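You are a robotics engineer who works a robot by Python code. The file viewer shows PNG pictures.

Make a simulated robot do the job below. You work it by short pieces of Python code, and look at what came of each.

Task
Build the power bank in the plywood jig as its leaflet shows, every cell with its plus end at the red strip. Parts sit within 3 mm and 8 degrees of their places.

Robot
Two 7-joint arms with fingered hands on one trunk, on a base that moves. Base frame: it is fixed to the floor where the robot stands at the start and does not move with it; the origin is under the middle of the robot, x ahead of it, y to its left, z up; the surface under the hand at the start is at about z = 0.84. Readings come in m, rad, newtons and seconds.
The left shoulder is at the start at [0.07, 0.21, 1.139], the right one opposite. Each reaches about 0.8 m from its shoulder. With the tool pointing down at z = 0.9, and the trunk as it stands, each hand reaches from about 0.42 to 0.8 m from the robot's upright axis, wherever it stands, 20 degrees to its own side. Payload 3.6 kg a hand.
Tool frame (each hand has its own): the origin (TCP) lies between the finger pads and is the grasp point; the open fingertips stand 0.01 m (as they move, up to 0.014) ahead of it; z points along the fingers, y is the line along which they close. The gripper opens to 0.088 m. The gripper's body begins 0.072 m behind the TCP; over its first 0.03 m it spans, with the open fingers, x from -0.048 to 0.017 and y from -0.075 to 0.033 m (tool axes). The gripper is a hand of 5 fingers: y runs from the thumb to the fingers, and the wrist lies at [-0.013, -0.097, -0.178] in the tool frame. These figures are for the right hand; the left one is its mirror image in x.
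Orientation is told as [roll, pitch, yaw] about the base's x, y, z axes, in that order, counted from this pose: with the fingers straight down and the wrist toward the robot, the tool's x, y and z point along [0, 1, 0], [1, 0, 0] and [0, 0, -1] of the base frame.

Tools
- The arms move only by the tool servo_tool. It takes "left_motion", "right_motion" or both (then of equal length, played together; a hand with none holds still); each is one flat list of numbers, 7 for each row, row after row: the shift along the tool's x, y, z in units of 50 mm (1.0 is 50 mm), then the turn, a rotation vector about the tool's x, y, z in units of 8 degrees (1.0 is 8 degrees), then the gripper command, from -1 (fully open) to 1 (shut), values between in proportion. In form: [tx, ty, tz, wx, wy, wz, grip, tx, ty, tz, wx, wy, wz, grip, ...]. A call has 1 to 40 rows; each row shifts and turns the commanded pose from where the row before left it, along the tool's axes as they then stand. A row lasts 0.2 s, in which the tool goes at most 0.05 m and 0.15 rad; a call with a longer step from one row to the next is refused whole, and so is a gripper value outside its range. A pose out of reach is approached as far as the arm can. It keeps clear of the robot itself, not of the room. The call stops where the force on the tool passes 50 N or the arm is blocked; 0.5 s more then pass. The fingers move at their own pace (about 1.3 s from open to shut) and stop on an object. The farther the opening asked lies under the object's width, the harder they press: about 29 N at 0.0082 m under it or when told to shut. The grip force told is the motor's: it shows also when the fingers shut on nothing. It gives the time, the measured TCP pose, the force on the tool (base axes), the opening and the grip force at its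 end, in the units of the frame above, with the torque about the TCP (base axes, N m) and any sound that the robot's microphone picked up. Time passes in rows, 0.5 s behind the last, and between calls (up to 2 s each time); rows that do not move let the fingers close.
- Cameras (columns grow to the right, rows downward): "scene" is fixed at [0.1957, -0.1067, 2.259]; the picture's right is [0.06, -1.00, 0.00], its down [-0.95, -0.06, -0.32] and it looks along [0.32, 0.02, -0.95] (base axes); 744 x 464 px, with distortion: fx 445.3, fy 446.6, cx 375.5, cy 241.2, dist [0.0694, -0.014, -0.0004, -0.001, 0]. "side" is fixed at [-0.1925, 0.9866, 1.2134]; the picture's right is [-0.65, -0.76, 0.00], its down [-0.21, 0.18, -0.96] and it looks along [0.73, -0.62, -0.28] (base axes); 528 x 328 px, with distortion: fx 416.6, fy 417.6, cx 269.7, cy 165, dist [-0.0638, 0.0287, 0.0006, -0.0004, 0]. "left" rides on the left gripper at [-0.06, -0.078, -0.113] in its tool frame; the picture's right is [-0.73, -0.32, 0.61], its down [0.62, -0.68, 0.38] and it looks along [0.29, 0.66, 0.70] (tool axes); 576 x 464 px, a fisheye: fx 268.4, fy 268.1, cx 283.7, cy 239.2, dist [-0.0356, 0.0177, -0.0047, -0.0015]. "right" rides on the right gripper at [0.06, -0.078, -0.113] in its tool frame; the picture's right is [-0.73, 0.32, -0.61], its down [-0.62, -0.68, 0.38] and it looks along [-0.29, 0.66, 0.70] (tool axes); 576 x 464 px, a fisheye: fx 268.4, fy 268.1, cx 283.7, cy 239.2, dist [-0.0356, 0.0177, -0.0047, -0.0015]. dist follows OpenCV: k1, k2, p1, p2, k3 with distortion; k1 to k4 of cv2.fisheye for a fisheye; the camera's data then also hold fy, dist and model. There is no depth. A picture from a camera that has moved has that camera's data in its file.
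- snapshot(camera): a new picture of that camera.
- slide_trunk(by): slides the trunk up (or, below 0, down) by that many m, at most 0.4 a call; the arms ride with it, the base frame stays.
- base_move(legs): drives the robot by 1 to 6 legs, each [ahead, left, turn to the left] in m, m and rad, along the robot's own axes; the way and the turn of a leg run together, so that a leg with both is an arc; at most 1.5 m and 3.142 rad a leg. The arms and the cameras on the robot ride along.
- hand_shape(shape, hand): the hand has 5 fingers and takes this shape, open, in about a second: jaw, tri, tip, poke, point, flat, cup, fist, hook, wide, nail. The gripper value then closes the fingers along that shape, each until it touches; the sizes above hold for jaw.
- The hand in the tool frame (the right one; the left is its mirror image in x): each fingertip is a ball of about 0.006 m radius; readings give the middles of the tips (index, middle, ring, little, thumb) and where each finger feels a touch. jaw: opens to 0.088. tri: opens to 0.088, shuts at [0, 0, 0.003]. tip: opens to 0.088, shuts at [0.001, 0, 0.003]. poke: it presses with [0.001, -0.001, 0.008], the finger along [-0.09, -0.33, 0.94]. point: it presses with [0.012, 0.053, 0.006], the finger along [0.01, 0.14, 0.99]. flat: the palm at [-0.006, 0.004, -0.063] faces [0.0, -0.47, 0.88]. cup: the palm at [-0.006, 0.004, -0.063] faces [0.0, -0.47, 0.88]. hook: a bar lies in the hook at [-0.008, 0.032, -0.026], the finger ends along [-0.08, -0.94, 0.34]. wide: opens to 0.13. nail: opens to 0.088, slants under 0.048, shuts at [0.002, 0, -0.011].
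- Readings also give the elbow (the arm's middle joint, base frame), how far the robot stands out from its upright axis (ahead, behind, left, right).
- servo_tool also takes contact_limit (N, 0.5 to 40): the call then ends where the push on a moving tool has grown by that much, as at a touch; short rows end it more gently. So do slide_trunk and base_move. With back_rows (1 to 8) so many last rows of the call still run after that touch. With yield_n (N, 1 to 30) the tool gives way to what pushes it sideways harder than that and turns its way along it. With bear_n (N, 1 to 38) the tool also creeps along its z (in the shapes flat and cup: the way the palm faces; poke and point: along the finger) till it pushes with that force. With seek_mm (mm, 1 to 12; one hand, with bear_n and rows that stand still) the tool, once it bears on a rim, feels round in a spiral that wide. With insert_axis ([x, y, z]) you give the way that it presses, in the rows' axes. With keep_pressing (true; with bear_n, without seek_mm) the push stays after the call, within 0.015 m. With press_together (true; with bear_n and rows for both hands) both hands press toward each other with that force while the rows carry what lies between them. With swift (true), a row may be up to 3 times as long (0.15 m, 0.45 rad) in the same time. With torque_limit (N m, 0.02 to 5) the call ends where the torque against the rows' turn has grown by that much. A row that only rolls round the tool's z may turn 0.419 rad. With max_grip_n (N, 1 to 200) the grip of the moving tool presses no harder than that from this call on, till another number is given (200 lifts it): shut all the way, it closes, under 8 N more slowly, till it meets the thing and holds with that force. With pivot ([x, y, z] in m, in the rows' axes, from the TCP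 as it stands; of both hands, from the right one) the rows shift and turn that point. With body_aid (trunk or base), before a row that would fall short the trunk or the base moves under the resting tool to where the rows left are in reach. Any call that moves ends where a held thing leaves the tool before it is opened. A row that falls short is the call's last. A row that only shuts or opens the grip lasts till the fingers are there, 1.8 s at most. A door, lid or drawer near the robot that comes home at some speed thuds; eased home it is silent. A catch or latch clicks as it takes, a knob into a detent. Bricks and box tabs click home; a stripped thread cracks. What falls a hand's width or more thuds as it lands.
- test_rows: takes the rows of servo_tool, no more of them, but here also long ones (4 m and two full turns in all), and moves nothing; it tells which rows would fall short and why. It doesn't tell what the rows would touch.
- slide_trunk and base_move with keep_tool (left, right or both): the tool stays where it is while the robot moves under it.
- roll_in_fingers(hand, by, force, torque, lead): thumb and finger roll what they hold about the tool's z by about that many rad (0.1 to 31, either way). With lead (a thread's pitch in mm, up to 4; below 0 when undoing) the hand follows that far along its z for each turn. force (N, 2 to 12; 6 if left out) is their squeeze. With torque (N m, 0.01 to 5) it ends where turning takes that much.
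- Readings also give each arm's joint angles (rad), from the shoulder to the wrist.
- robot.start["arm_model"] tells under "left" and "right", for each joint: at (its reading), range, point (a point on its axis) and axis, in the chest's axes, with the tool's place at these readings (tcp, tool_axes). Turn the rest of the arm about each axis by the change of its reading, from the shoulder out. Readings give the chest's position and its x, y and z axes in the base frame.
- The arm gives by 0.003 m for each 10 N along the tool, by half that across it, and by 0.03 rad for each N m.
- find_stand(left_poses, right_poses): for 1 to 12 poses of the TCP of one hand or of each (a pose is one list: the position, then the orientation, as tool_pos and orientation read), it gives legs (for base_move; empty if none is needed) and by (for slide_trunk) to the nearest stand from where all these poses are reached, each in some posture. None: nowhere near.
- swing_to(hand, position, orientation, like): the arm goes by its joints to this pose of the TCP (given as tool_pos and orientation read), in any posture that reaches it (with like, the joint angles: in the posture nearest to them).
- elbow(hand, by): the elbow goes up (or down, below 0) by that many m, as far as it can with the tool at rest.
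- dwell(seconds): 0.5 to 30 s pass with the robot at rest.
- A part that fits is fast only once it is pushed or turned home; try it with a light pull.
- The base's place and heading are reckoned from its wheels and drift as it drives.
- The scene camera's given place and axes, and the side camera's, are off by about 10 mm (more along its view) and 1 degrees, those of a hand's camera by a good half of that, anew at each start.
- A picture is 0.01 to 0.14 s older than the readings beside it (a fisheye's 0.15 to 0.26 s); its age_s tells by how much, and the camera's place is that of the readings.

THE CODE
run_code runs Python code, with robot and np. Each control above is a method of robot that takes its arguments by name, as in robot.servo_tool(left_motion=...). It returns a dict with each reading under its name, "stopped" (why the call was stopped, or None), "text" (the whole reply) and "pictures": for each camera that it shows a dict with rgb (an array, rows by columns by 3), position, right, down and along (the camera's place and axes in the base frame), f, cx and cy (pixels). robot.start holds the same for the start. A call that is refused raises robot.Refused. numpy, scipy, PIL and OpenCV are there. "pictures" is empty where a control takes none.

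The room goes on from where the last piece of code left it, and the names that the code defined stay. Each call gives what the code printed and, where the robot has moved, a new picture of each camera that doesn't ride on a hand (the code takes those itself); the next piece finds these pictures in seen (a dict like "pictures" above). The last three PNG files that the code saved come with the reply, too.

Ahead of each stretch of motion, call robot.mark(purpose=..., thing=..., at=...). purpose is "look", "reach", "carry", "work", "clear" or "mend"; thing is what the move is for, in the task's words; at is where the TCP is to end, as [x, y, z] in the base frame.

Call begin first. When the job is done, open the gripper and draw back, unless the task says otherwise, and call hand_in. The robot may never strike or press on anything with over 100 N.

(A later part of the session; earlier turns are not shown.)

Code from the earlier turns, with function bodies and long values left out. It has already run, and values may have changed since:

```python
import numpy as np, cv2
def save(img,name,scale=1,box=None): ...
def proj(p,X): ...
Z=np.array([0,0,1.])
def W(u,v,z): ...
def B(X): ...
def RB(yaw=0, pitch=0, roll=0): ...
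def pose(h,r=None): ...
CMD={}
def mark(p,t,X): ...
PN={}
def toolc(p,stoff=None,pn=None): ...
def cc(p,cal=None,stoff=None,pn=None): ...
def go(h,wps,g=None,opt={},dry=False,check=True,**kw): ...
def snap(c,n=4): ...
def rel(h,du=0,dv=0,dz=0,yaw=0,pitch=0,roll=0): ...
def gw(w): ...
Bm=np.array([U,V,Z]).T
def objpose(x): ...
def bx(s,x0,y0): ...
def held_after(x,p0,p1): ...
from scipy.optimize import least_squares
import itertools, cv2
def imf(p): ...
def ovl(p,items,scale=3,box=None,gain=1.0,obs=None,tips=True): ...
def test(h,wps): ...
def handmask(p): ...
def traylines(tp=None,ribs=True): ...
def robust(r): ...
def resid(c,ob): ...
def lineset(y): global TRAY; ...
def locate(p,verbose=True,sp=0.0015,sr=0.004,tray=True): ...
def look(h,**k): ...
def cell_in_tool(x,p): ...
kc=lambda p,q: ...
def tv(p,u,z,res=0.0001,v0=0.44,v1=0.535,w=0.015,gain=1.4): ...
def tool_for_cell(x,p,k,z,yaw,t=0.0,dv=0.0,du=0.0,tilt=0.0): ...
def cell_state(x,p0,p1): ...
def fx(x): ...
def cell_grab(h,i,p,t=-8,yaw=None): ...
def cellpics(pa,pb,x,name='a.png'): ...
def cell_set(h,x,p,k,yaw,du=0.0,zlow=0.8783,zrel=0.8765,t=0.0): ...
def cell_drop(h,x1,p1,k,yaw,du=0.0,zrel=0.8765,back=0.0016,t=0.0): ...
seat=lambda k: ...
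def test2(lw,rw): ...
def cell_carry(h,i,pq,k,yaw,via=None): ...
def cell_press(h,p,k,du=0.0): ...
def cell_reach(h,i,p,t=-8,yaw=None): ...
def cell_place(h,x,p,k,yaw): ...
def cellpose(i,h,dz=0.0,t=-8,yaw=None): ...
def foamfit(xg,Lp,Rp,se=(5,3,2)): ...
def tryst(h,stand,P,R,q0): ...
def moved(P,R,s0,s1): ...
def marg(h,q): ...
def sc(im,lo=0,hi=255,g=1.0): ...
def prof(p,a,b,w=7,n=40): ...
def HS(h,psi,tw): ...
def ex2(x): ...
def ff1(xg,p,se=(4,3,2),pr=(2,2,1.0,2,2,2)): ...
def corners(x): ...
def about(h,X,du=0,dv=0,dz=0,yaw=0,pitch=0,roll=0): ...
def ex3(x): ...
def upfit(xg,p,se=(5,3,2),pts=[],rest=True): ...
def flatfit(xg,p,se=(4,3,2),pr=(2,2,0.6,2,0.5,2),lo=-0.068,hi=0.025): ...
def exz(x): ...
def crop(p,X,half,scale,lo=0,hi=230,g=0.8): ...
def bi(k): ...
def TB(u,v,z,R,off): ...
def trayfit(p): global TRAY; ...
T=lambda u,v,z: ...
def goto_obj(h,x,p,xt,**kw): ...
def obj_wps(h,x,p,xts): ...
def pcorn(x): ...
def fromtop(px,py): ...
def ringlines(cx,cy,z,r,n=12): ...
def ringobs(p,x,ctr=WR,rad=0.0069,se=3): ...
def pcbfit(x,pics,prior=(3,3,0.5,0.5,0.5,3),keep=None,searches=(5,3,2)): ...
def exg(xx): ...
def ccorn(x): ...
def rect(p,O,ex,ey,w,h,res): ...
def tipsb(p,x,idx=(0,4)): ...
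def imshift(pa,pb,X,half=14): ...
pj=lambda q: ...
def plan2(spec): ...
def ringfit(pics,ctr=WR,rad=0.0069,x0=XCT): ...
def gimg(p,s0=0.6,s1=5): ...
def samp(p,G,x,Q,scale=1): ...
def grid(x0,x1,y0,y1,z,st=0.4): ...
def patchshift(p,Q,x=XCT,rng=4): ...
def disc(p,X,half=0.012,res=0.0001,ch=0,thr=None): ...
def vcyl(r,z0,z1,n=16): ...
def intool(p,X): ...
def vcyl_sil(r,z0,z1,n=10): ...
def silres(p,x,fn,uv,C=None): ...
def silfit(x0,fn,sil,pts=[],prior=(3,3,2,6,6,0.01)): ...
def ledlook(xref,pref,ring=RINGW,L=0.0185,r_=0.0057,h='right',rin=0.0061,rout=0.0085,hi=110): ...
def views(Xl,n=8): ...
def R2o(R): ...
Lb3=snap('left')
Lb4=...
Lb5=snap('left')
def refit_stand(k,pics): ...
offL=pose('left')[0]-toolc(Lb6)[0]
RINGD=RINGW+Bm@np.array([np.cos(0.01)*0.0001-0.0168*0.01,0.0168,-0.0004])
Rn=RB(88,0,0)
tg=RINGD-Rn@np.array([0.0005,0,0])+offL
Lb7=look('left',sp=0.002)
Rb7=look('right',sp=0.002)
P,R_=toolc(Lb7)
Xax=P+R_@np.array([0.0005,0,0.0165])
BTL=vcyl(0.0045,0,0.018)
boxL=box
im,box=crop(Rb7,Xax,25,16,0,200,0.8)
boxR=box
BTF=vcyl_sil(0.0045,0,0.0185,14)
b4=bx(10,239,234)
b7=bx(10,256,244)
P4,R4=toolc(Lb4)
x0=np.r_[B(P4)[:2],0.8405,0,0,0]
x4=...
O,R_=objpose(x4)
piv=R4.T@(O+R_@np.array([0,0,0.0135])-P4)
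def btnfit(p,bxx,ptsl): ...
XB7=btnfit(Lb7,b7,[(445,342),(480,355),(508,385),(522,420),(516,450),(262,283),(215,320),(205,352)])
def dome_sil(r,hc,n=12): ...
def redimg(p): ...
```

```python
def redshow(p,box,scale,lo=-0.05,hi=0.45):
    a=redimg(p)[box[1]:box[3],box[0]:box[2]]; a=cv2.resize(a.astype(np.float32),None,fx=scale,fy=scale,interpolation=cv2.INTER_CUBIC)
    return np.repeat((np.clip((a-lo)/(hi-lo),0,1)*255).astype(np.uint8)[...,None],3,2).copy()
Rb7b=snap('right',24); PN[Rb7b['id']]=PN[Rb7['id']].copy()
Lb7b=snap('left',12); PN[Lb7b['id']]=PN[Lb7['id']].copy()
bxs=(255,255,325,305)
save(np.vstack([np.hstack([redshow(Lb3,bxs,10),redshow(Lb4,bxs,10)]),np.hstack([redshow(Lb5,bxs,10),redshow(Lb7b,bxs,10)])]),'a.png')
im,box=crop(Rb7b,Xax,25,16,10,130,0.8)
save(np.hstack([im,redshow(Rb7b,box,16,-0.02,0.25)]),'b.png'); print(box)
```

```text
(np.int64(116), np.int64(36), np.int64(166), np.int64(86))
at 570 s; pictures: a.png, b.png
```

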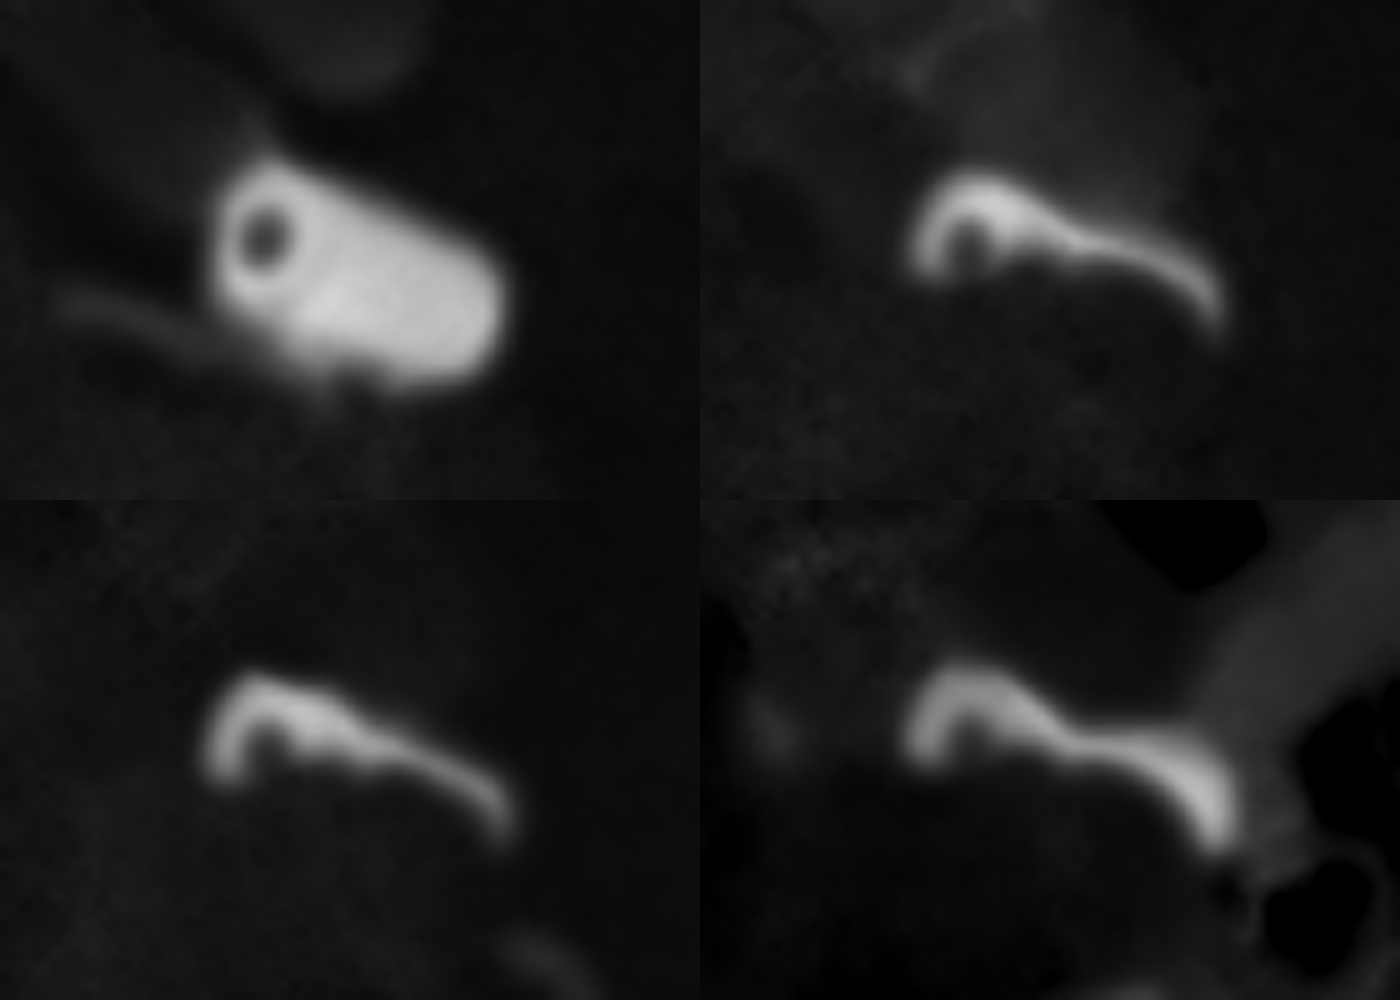

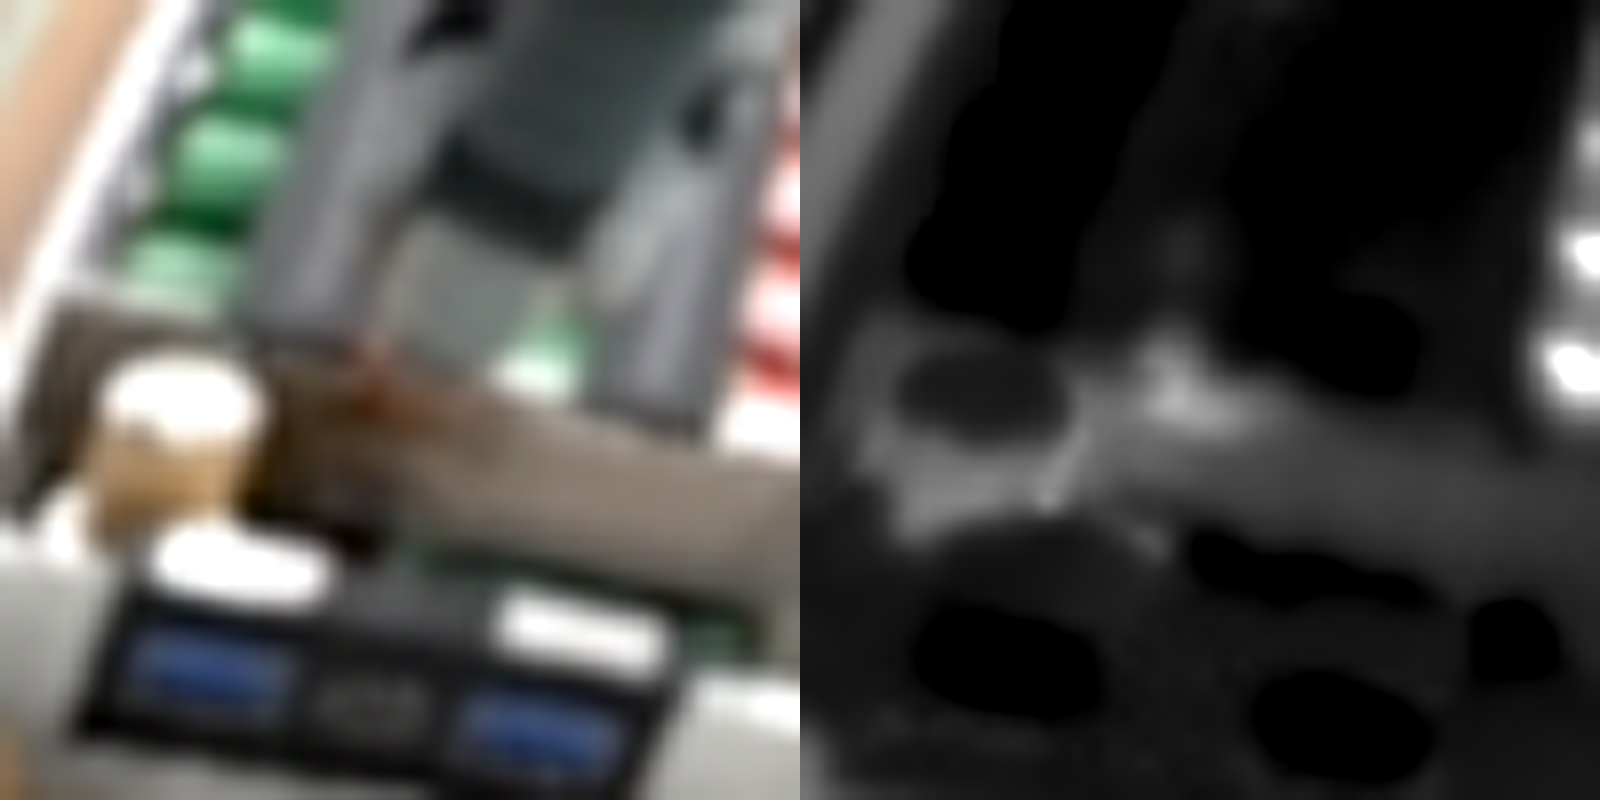

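```python
br=bx(10,255,255)
pts3=[(208,250),(216,205),(245,168),(275,155),(330,178),(400,210),(470,245),(503,290),(503,330),(480,372),(430,388),(215,298)]
C3=cc(Lb3)
def f(y):
    xx=np.r_[y[0]*1e-3,y[1]*1e-3,0.8405,0,0,0]; F_=dome_sil(y[2]*1e-3,y[3]*1e-3)
    return [silres(Lb3,xx,F_,br(*q),C3) for q in pts3]
s=least_squares(f,[-616,731,4.5,17],diff_step=1e-5); print(s.x,np.round(s.fun,2)); rB,hB=s.x[2]*1e-3,s.x[3]*1e-3
BTF=dome_sil(rB,hB)
bq=bx(16,116,36)
uvL=np.ravel(proj(cc(Rb7b),W(0.0446,0.46535,0.8758))); dR7=bq(181,400)-uvL; print('LED check px',dR7)
sil=[(Lb7b,br(q[0]-700,q[1]-500)) for q in [(903,745),(915,705),(940,672),(975,662),(1195,735),(1222,765),(1238,800),(1234,840)]]+[(Rb7b,bq(*q)-dR7) for q in [(346,385),(352,345),(410,440),(365,420)]]
P,R_=toolc(Lb7b)
x0=np.r_[B(Xax),0,0,0]
XB7=silfit(x0,BTF,sil,prior=(3,3,0.8,6,6,0.01))
O,Ro=objpose(XB7); print('rel',B(O-RINGD)*1000,'pivot in tool',R_.T@(O+Ro@np.array([0,0,0.0135])-P)*1000)
x4=silfit(np.r_[B(P4)[:2],0.8405,0,0,0],BTF,[(Lb4,br(q[0]-700,q[1])) for q in [(910,265),(918,220),(950,180),(985,173),(1140,240),(1190,262),(1222,295),(1225,330)]],prior=(3,3,0.3,5,5,0.01))
O,Ro=objpose(x4); print('pivot in tool',R4.T@(O+Ro@np.array([0,0,0.0135])-P4)*1000)
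```

```text
[-616.83499483  731.20767434    5.0542779    16.82753714] [-0.65 -0.29  0.5   0.87 -0.21 -0.16 -0.38 -0.38  0.04  0.33 -0.04  0.34]
LED check px [-0.18439242  0.29730471]
fit [ 41.3 484.4 877.1   6.7  -7.4  -0. ] sd [0.77 0.33 0.6  1.67 2.44 0.01] res [ 0.5 -0.2  0.7 -0.2  1.6 -0.9  0.8  1.8  2.   2.7  0.2 -0.8]
rel [-3.20736674  2.22637406 15.69714504] pivot in tool [0.76547036 2.88919458 3.94635071]
fit [-614.8  730.1  840.5   -2.5   -4.6   -0. ] sd [0.41 0.26 0.3  1.2  1.69 0.01] res [ 0.1 -0.2  0.8 -0.3 -0.6  0.2  0.2  0.1]
pivot in tool [0.85527953 1.81512868 3.6331584 ]
at 570 s; pictures: none, as the robot has not moved
```

```python
XB7[1]-=0.0004
wp=obj_wps('left',XB7,Lb7b,[[0.0445,0.48215,0.872,2,-2.5,0],[0.0445,0.48215,0.8655,1.5,-2,0]])
r=go('left',wp,step=0.005,blend=0.003,hold=1)
def btnlook(xref,pref):
    p=look('left',sp=0.002)
    xg=held_after(xref,pref,p); O,R_=objpose(xg); print('slip',imshift(pref,p,objpose(xref)[0]+0.017*Z,6),'foot',fx(xg),'rel',np.round(B(O-RINGD)*1000,1))
    im,box=crop(p,O,40,11,0,140,0.75); save(np.hstack([im,redshow(p,box,11)]),'a.png'); print(box)
    save(ovl(p,[(objpose(xg),vcyl(0.0045,0,0.017),(0,255,255)),((RINGD,Bm),ringlines(0,0,0,0.005,24)+ringlines(0,0,0,0.0068,24),(0,255,0))],11,box,gain=2.0,tips=False),'b.png')
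    return p,B(O-RINGD)
Lb8,d=btnlook(XB7,Lb7b)
```

```text
(array([ 47.8, 483.3, 888. ]), array([87.38, -4.85,  4.61]))
   (array([ 47.9, 483.4, 881.5]), array([87.32, -5.33,  5.14]))
left uvz [ 49.  482.6 881.2] rpy [ 5.3 -5.3 87.2] F [-1.3  0.8  0.8] w 0.0009 gf 2.5 q [2.089, -0.187, -2.327, 1.857, 1.88, -1.421, 2.869]
{'time_s': 570.9, "left joints allow a turn about the tool's z of": [2.269, -0.524], 'stops so far': '1, the hardest at 60 N'} {'left_touch': [[-0.0031, 0.0032, 0.0021], [0.0052, 0.0047, 0.0045], None, None, [0.0, -0.0071, 0.0037]]}
  err mm [ 1.1 -0.8 -0.3] deg [-0.13  0.01 -0.1 ]
left 401 pts 1 ridge 64 med 0.08 corr [-1.2  1.6 -0.1] [-0.25 -0.18 -0.02] sd [0.4 0.5 0.7] tool [ 49.1 482.  882.6] [87.41 -4.95  5.2 ]
slip [ 0.08 -0.07  0.9 ] foot [ 46.4 480.9 865.6   1.4  -2.3   0. ] rel [ 1.9 -1.2  4.2]
(np.int64(262), np.int64(247), np.int64(342), np.int64(327))
at 571 s; pictures: scene, side, a.png, b.png
```

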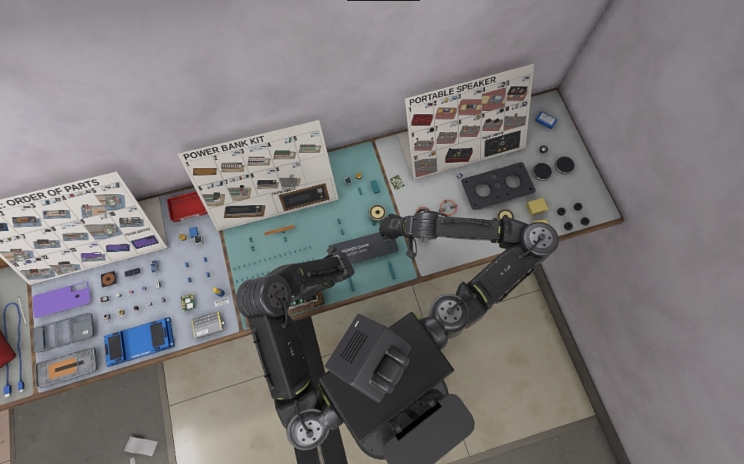

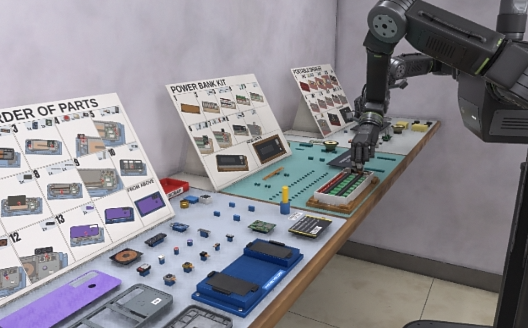

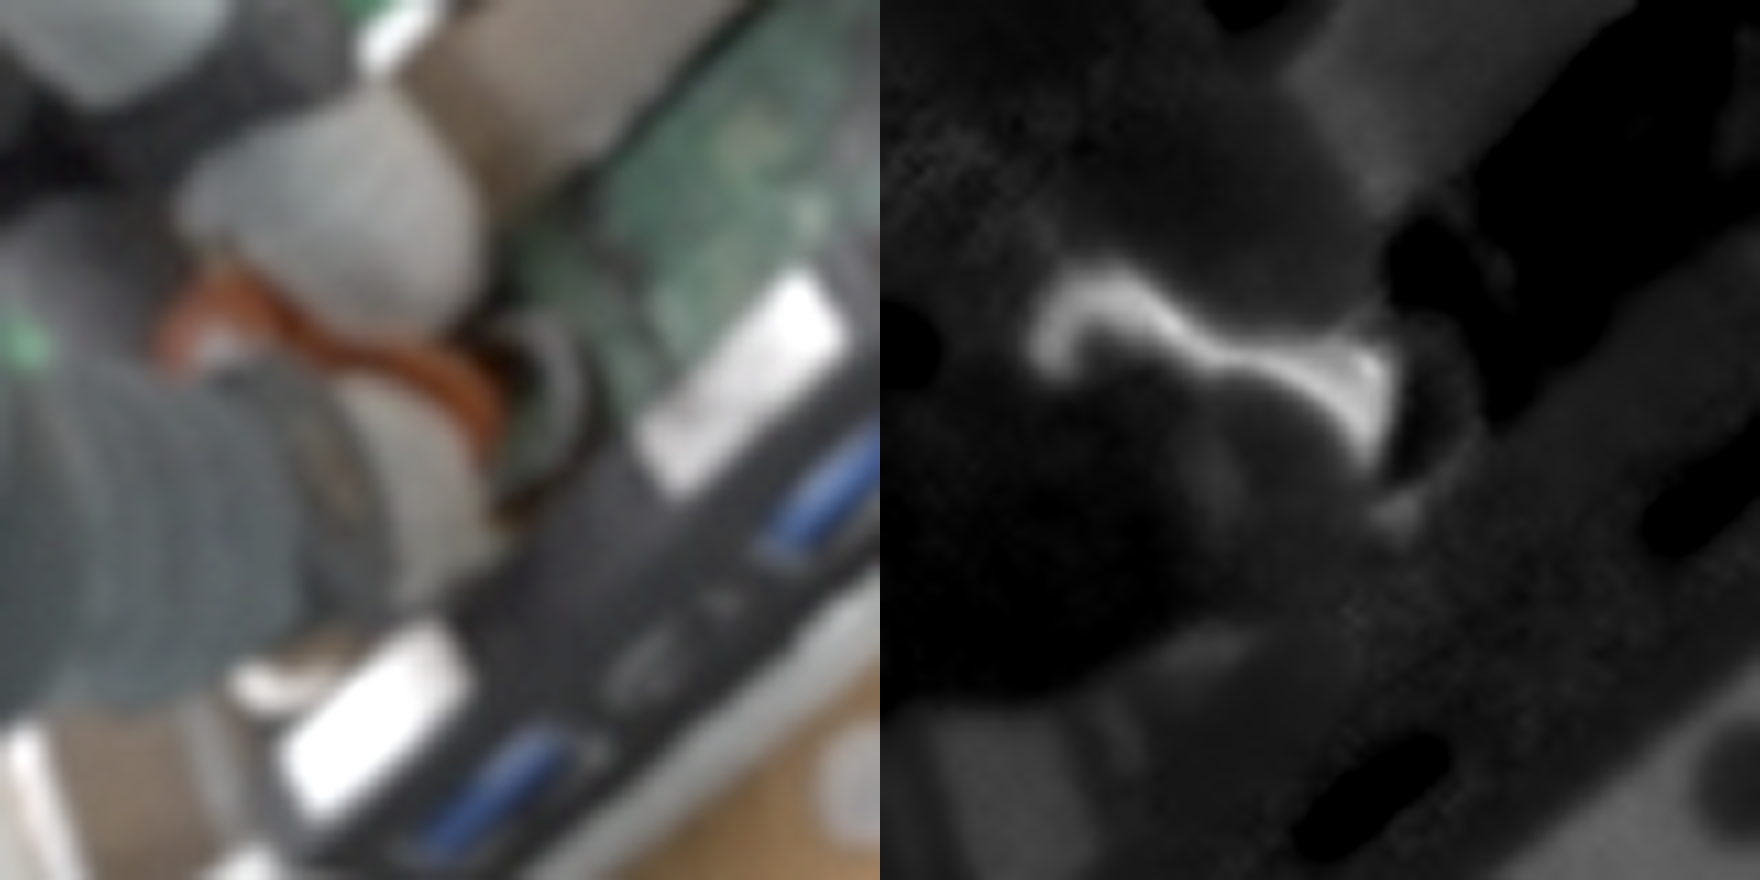

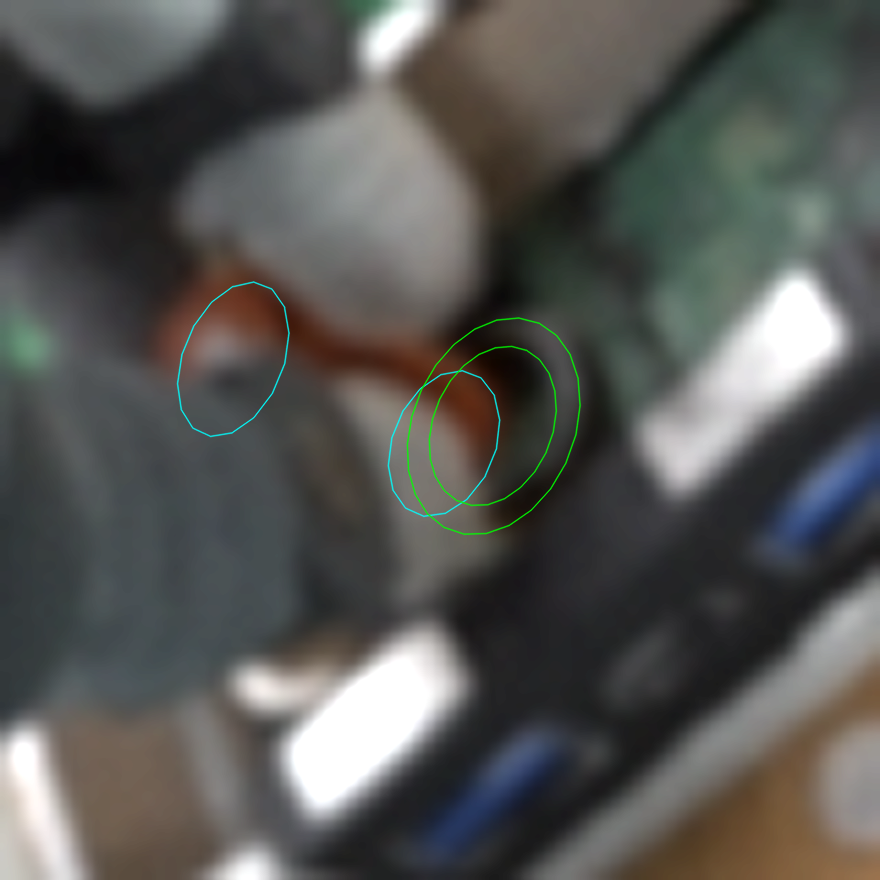

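```python
r=go('left',[rel('left',-0.0018,0.0009,-0.003)],step=0.002,hold=1)
Lb9,d=btnlook(XB7,Lb7b)
```

```text
left uvz [ 46.8 485.2 878.6] rpy [ 5.3 -5.3 87.2] F [-1.3  0.7  0.2] w 0.0009 gf 2.6 q [2.082, -0.185, -2.334, 1.855, 1.871, -1.415, 2.869]
{'time_s': 572.3, "left joints allow a turn about the tool's z of": [2.269, -0.524], 'stops so far': '1, the hardest at 60 N'} {'left_touch': [[-0.0035, 0.0029, 0.0036], [0.0045, 0.005, 0.0043], None, None, [-0.0003, -0.0051, 0.0034]]}
  err mm [0.6 0.8 0.1] deg [-0.13  0.01 -0.1 ]
left 402 pts 1 ridge 63 med 0.08 corr [-0.9  1.3 -0.6] [-0.25 -0.15  0.08] sd [0.4 0.5 0.7] tool [ 46.7 483.  878.6] [87.32 -5.1   5.21]
slip [-0.11 -0.59  0.89] foot [ 44.  482.  861.5   1.4  -2.1  -0.1] rel [-0.5 -0.2  0.1]
(np.int64(262), np.int64(247), np.int64(342), np.int64(327))
at 572 s; pictures: scene, side, a.png, b.png
```

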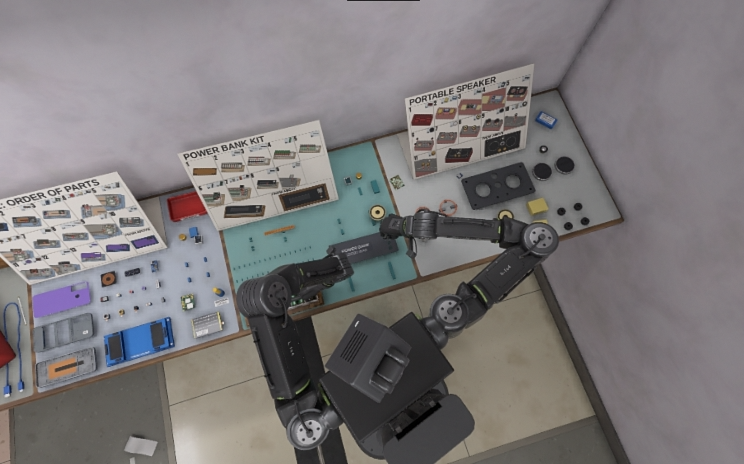

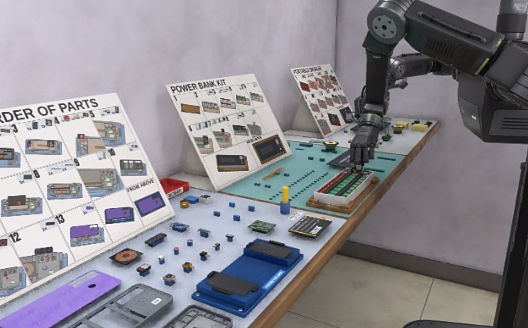

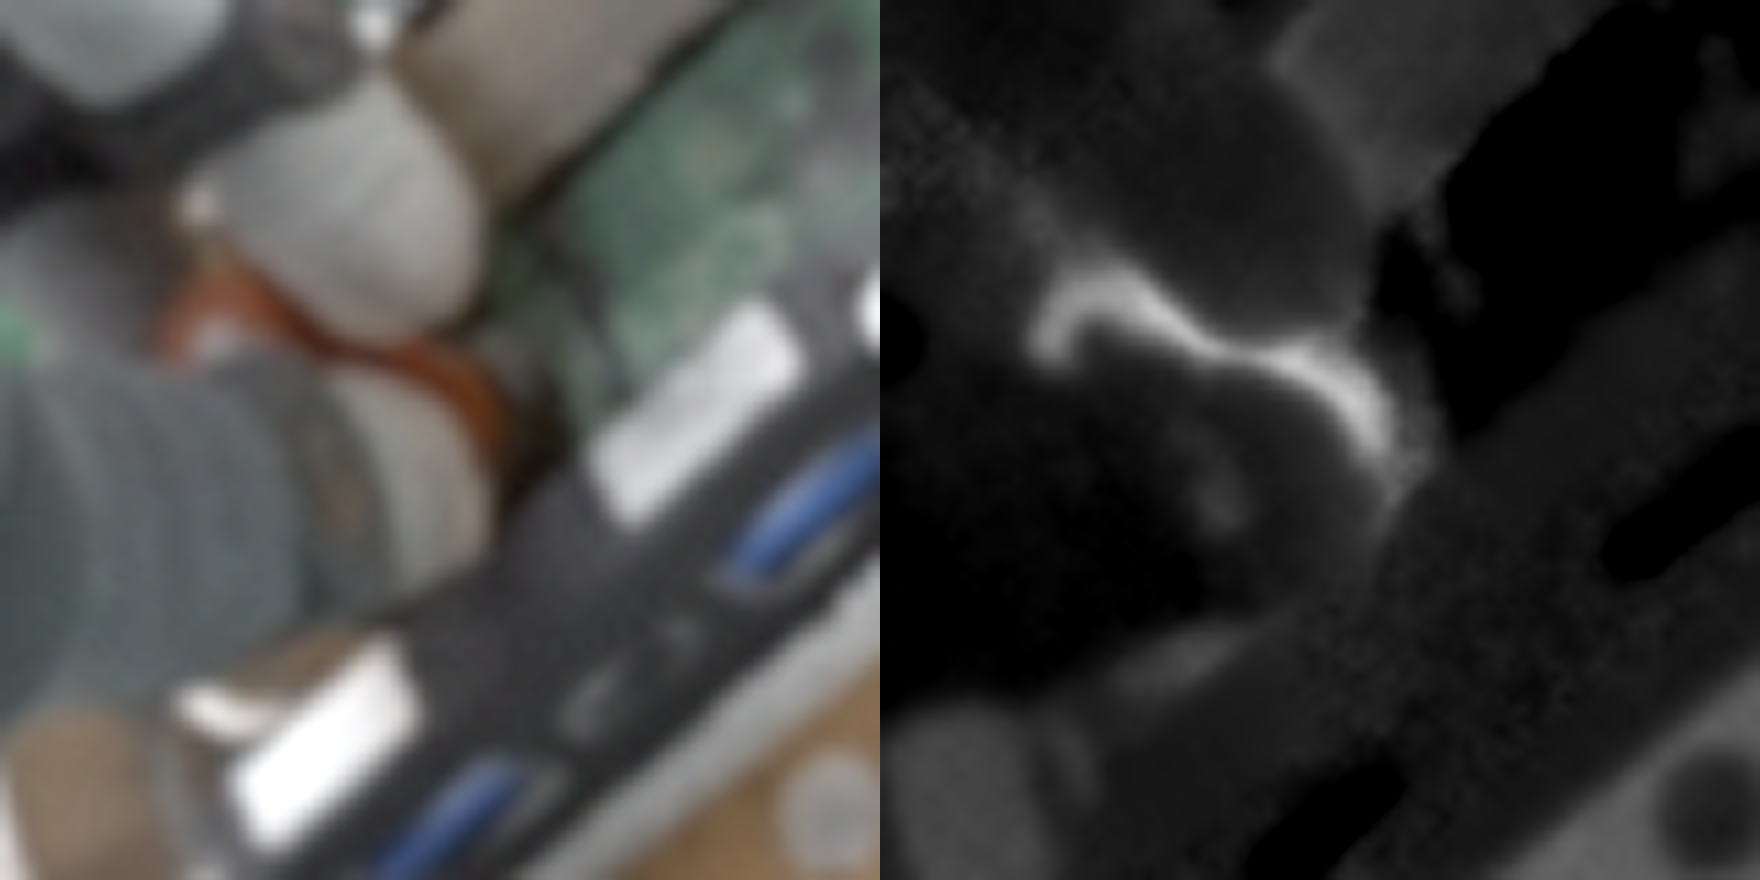

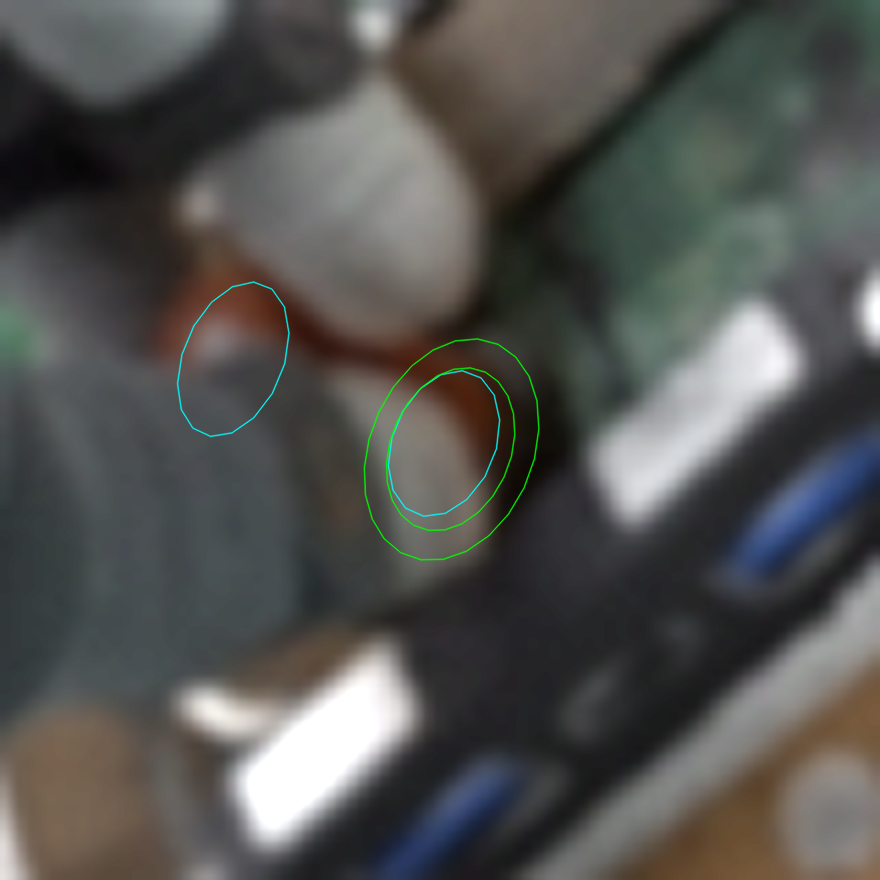

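```python
mark('work','red button',rel('left',0,0,-0.005)[0])
r=go('left',[rel('left',0.0005,0,-0.0048)],step=0.0015,opt=dict(contact_limit=4))
Lba,d=btnlook(XB7,Lb7b)
```

```text
STOPPED stopped in row 5 (left hand): the force on the tool changed by as much as was asked; the commanded pose now lies on the row's line, as far along as the tool got
left uvz [ 47.1 485.3 875.4] rpy [ 5.3 -5.3 87.2] F [-1.5 -0.2  1.5] w 0.0009 gf 2.7 q [2.077, -0.188, -2.337, 1.852, 1.868, -1.414, 2.871]
{'time_s': 574.0, "left joints allow a turn about the tool's z of": [2.269, -0.524], 'stops so far': '1, the hardest at 60 N', 'stopped in row 5 (left hand)': "the force on the tool changed by as much as was asked; the commanded pose now lies on the row's line, as far along as the tool got"} {'left_touch': [[-0.0032, 0.0039, 0.0034], [0.0051, 0.0056, 0.0043], None, None, [-0.0001, -0.0062, 0.0028]]}
  err mm [0.5 0.9 1.7] deg [-0.13  0.01 -0.1 ]
no matches
left 403 pts 0 ridge 64 med 0.07 corr [-1.4  2.  -0. ] [-0.14 -0.09 -0.02] sd [0.4 0.6 0.8] tool [ 46.1 482.6 875.8] [87.35 -5.19  5.23]
slip [-0.29 -0.95  0.94] foot [ 43.3 481.6 858.8   1.4  -2.1  -0. ] rel [-1.2 -0.6 -2.6]
(np.int64(262), np.int64(247), np.int64(342), np.int64(327))
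at 574 s; pictures: scene, side, a.png, b.png
```

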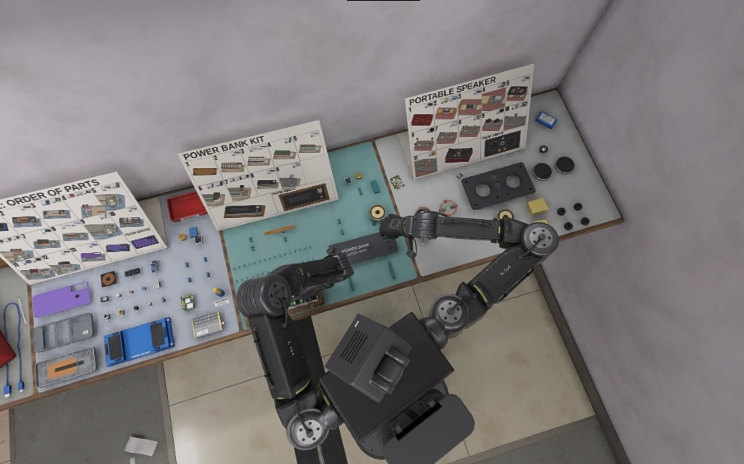

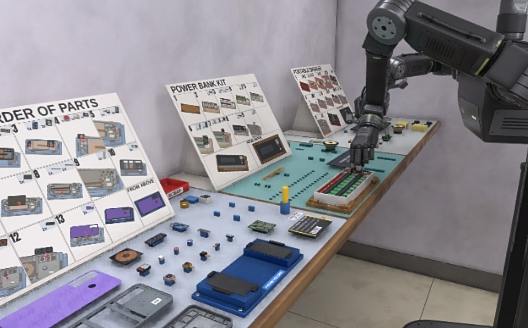

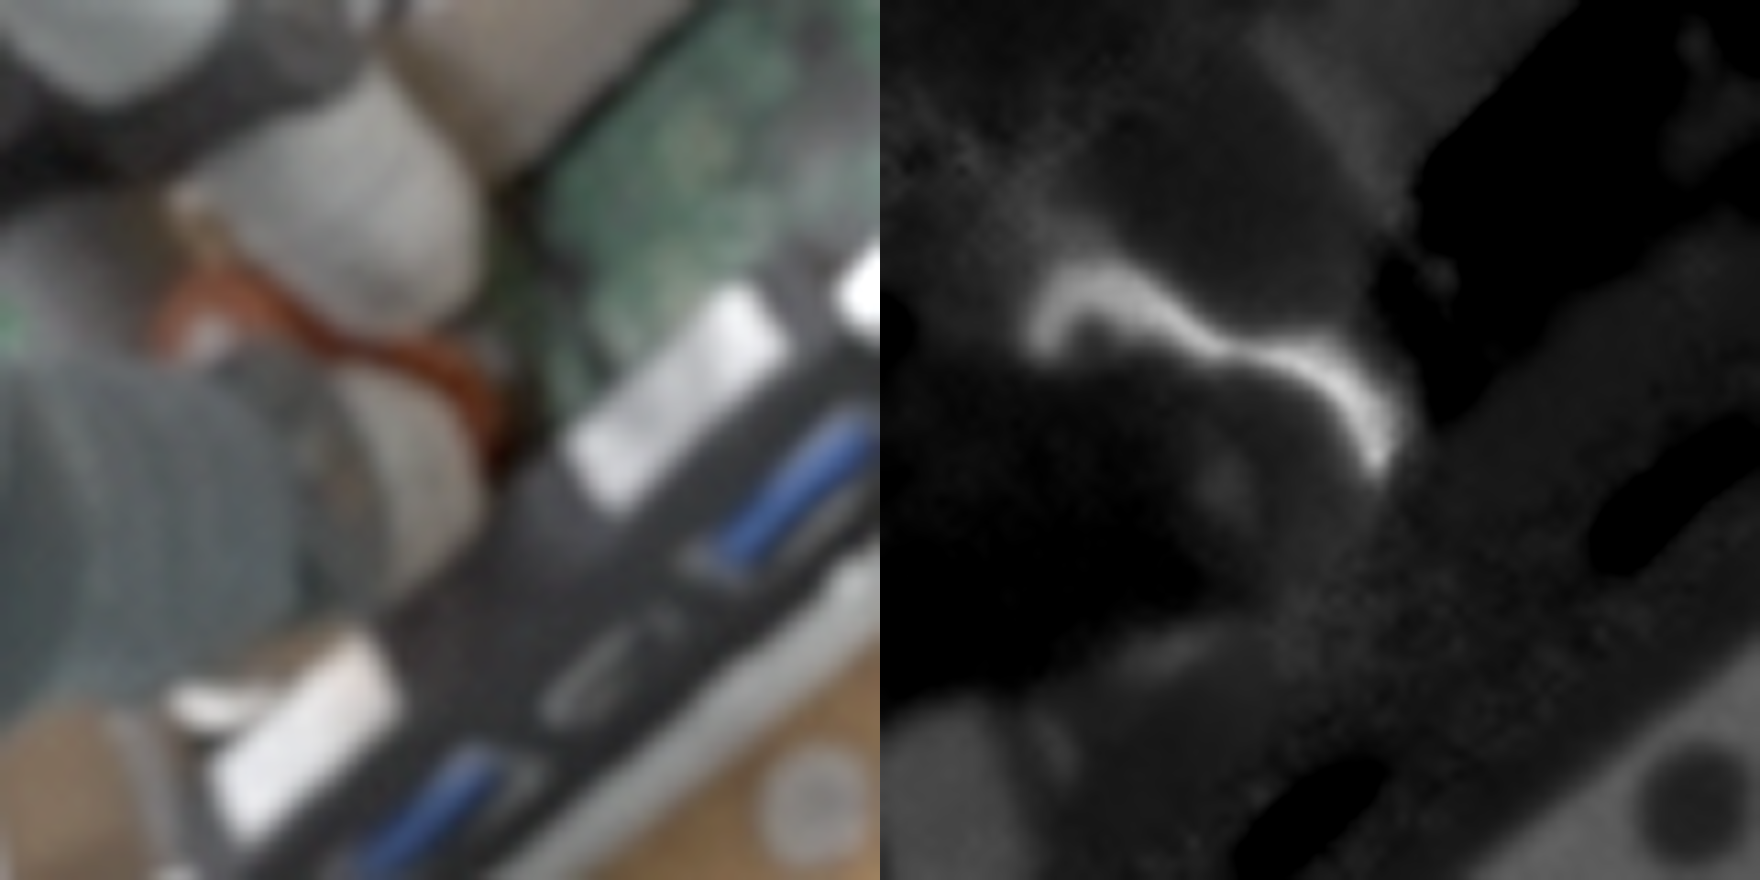

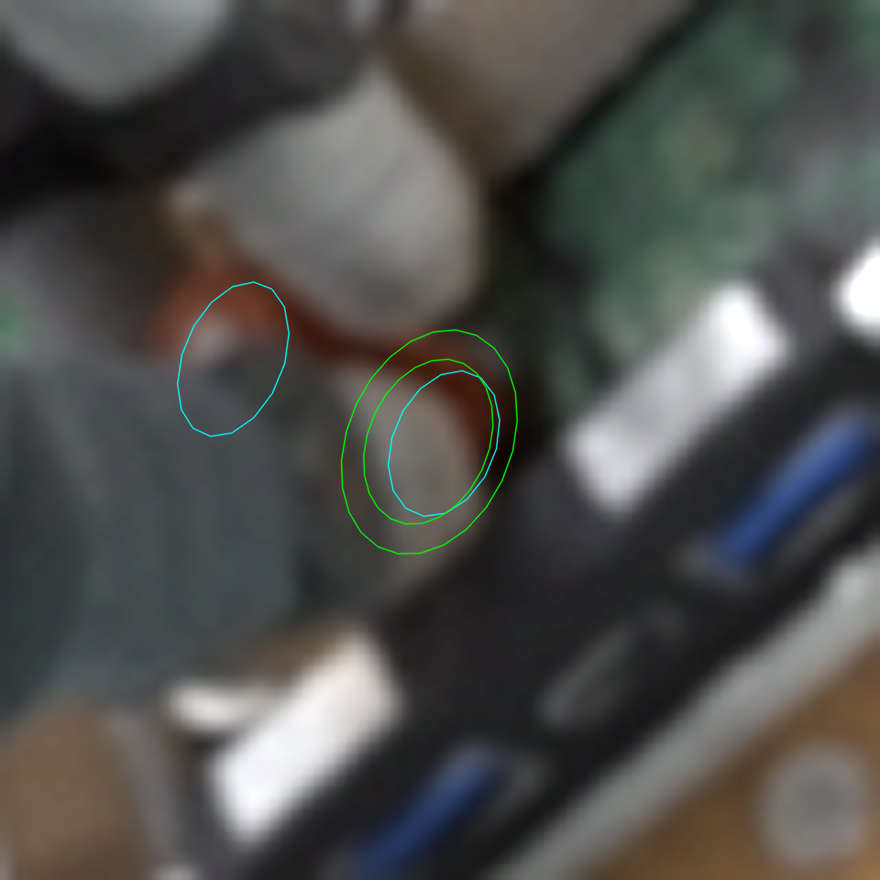

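```python
CMD['left']=pose('left')
mark('clear','red button',rel('left',0,0,0.02)[0])
r=go('left',[rel('left',-0.0008,0,0.0005)],g=gw(0.008),nmin=2,hold=1)
p=look('left',sp=0.002); Lbb=p
XBS=np.r_[B(RINGD)[:2],0.8578,0,0,0]
im,box=crop(p,RINGD,40,11,0,140,0.75); save(np.hstack([im,redshow(p,box,11)]),'a.png')
def silov(p,x,fn,scale,box,col=(0,255,255),gain=2.0):
    O,R=objpose(x); return ovl(p,[((O,R),fn(R.T@(cc(p)['position']-O)),col)],scale,box,gain=gain,tips=False)
save(silov(p,XBS,dome_sil(0.0045,0.0168),11,box),'b.png')
```

```text
left uvz [ 46.1 484.8 878. ] rpy [ 5.3 -5.3 87.3] F [ 0.1 -0.4  1.9] w 0.0112 gf 2.4 q [2.077, -0.185, -2.337, 1.855, 1.868, -1.414, 2.871]
{'time_s': 575.7, "left joints allow a turn about the tool's z of": [2.269, -0.524], 'heard': 'pop', 'stops so far': '1, the hardest at 60 N'} {'left_touch': [None, [0.0076, 0.017, 0.0064], None, None, None]}
  err mm [-0.2 -0.5  2.1] deg [ 0.   -0.    0.11]
left 404 pts 1 ridge 63 med 0.05 corr [-1.5  0.9  0.3] [-0.21 -0.1  -0.07] sd [0.4 0.5 0.7] tool [ 46.3 482.6 876.8] [87.34 -5.15  5.23]
at 576 s; pictures: scene, side, a.png, b.png
```

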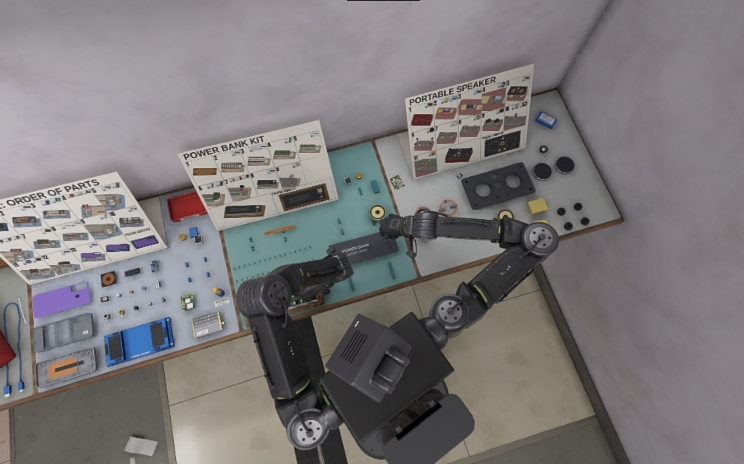

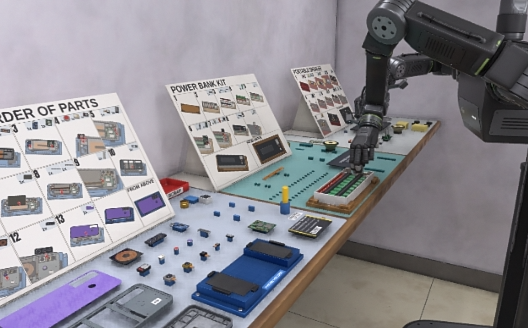

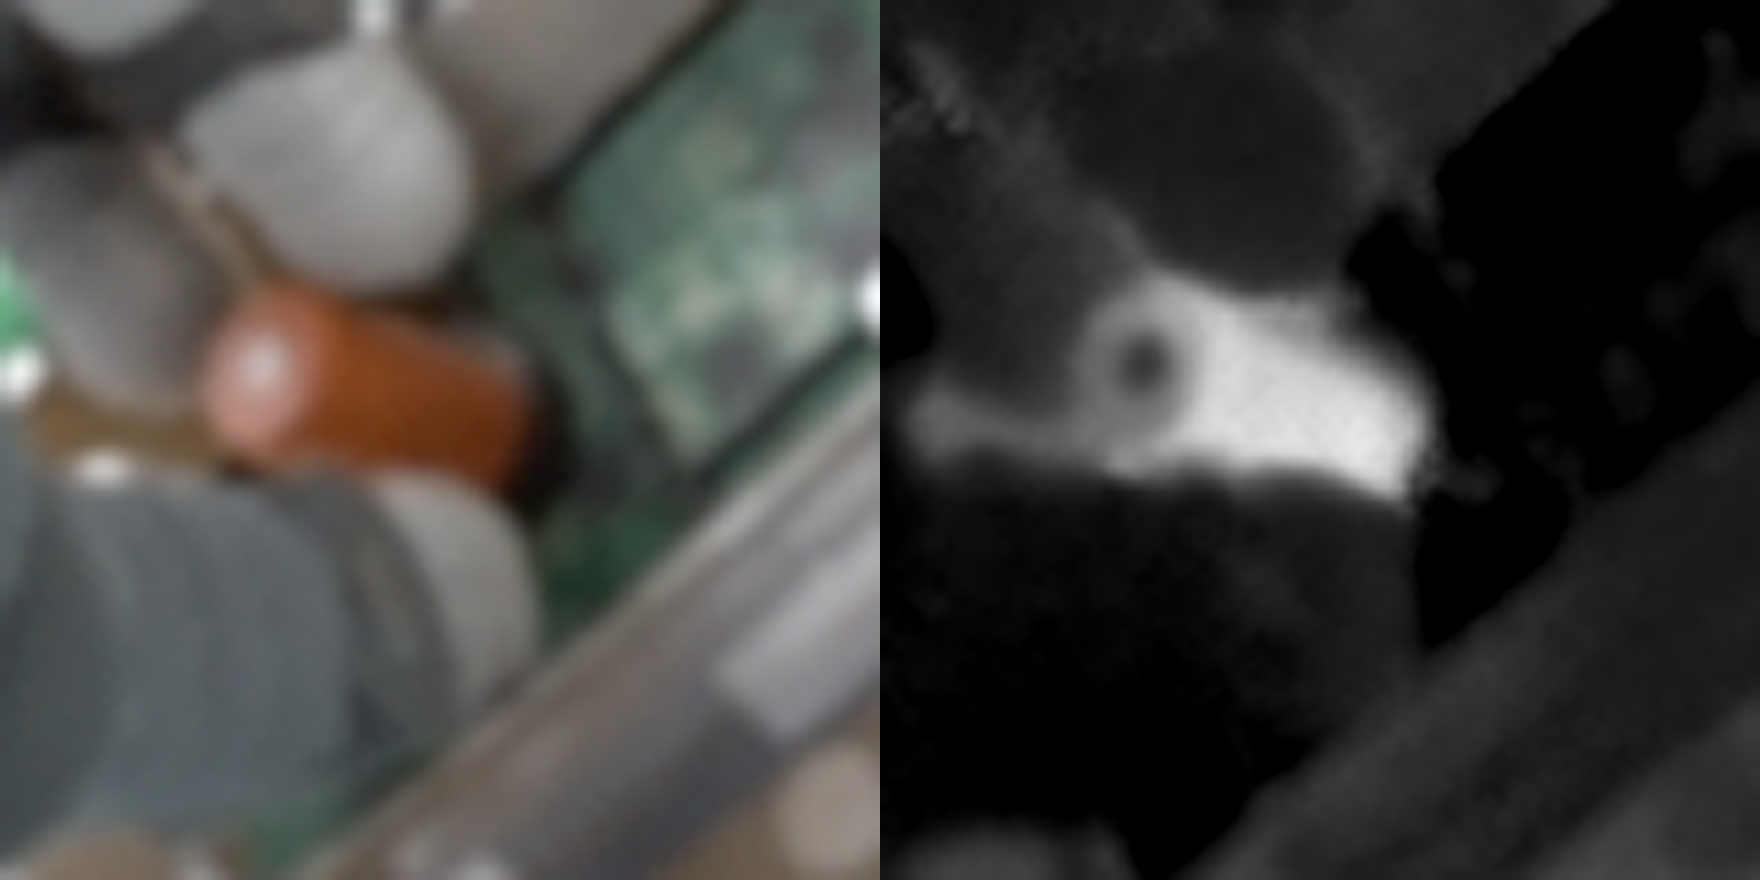

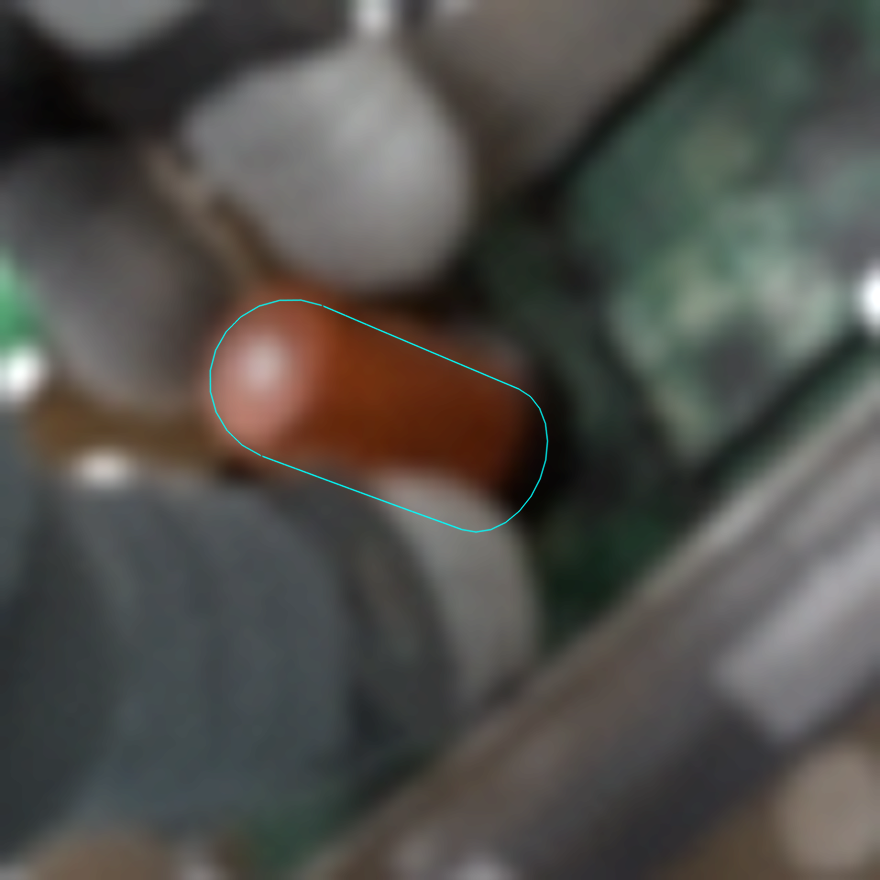

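```python
im,box=crop(Lbb,W(0.066,0.488,0.86),90,5,0,170,0.75); save(im,'a.png')
pr=look('right',sp=0.002); Rbb=pr
im,box=crop(pr,W(0.066,0.488,0.86),45,10,0,220,0.8); save(im,'b.png')
ps=snap('scene',8); im,box=crop(ps,W(0.066,0.488,0.86),40,10,0,255,0.9); save(im,'c.png')
```

```text
right 405 pts 96 ridge 22 med 0.19 corr [-0.5  1.9  0.7] [0.02 0.01 0.06] sd [0.2 0.2 0.5] tool [333.9 561.4 948.5] [49.89 -0.32 -0.19]
at 576 s; pictures: a.png, b.png, c.png
```

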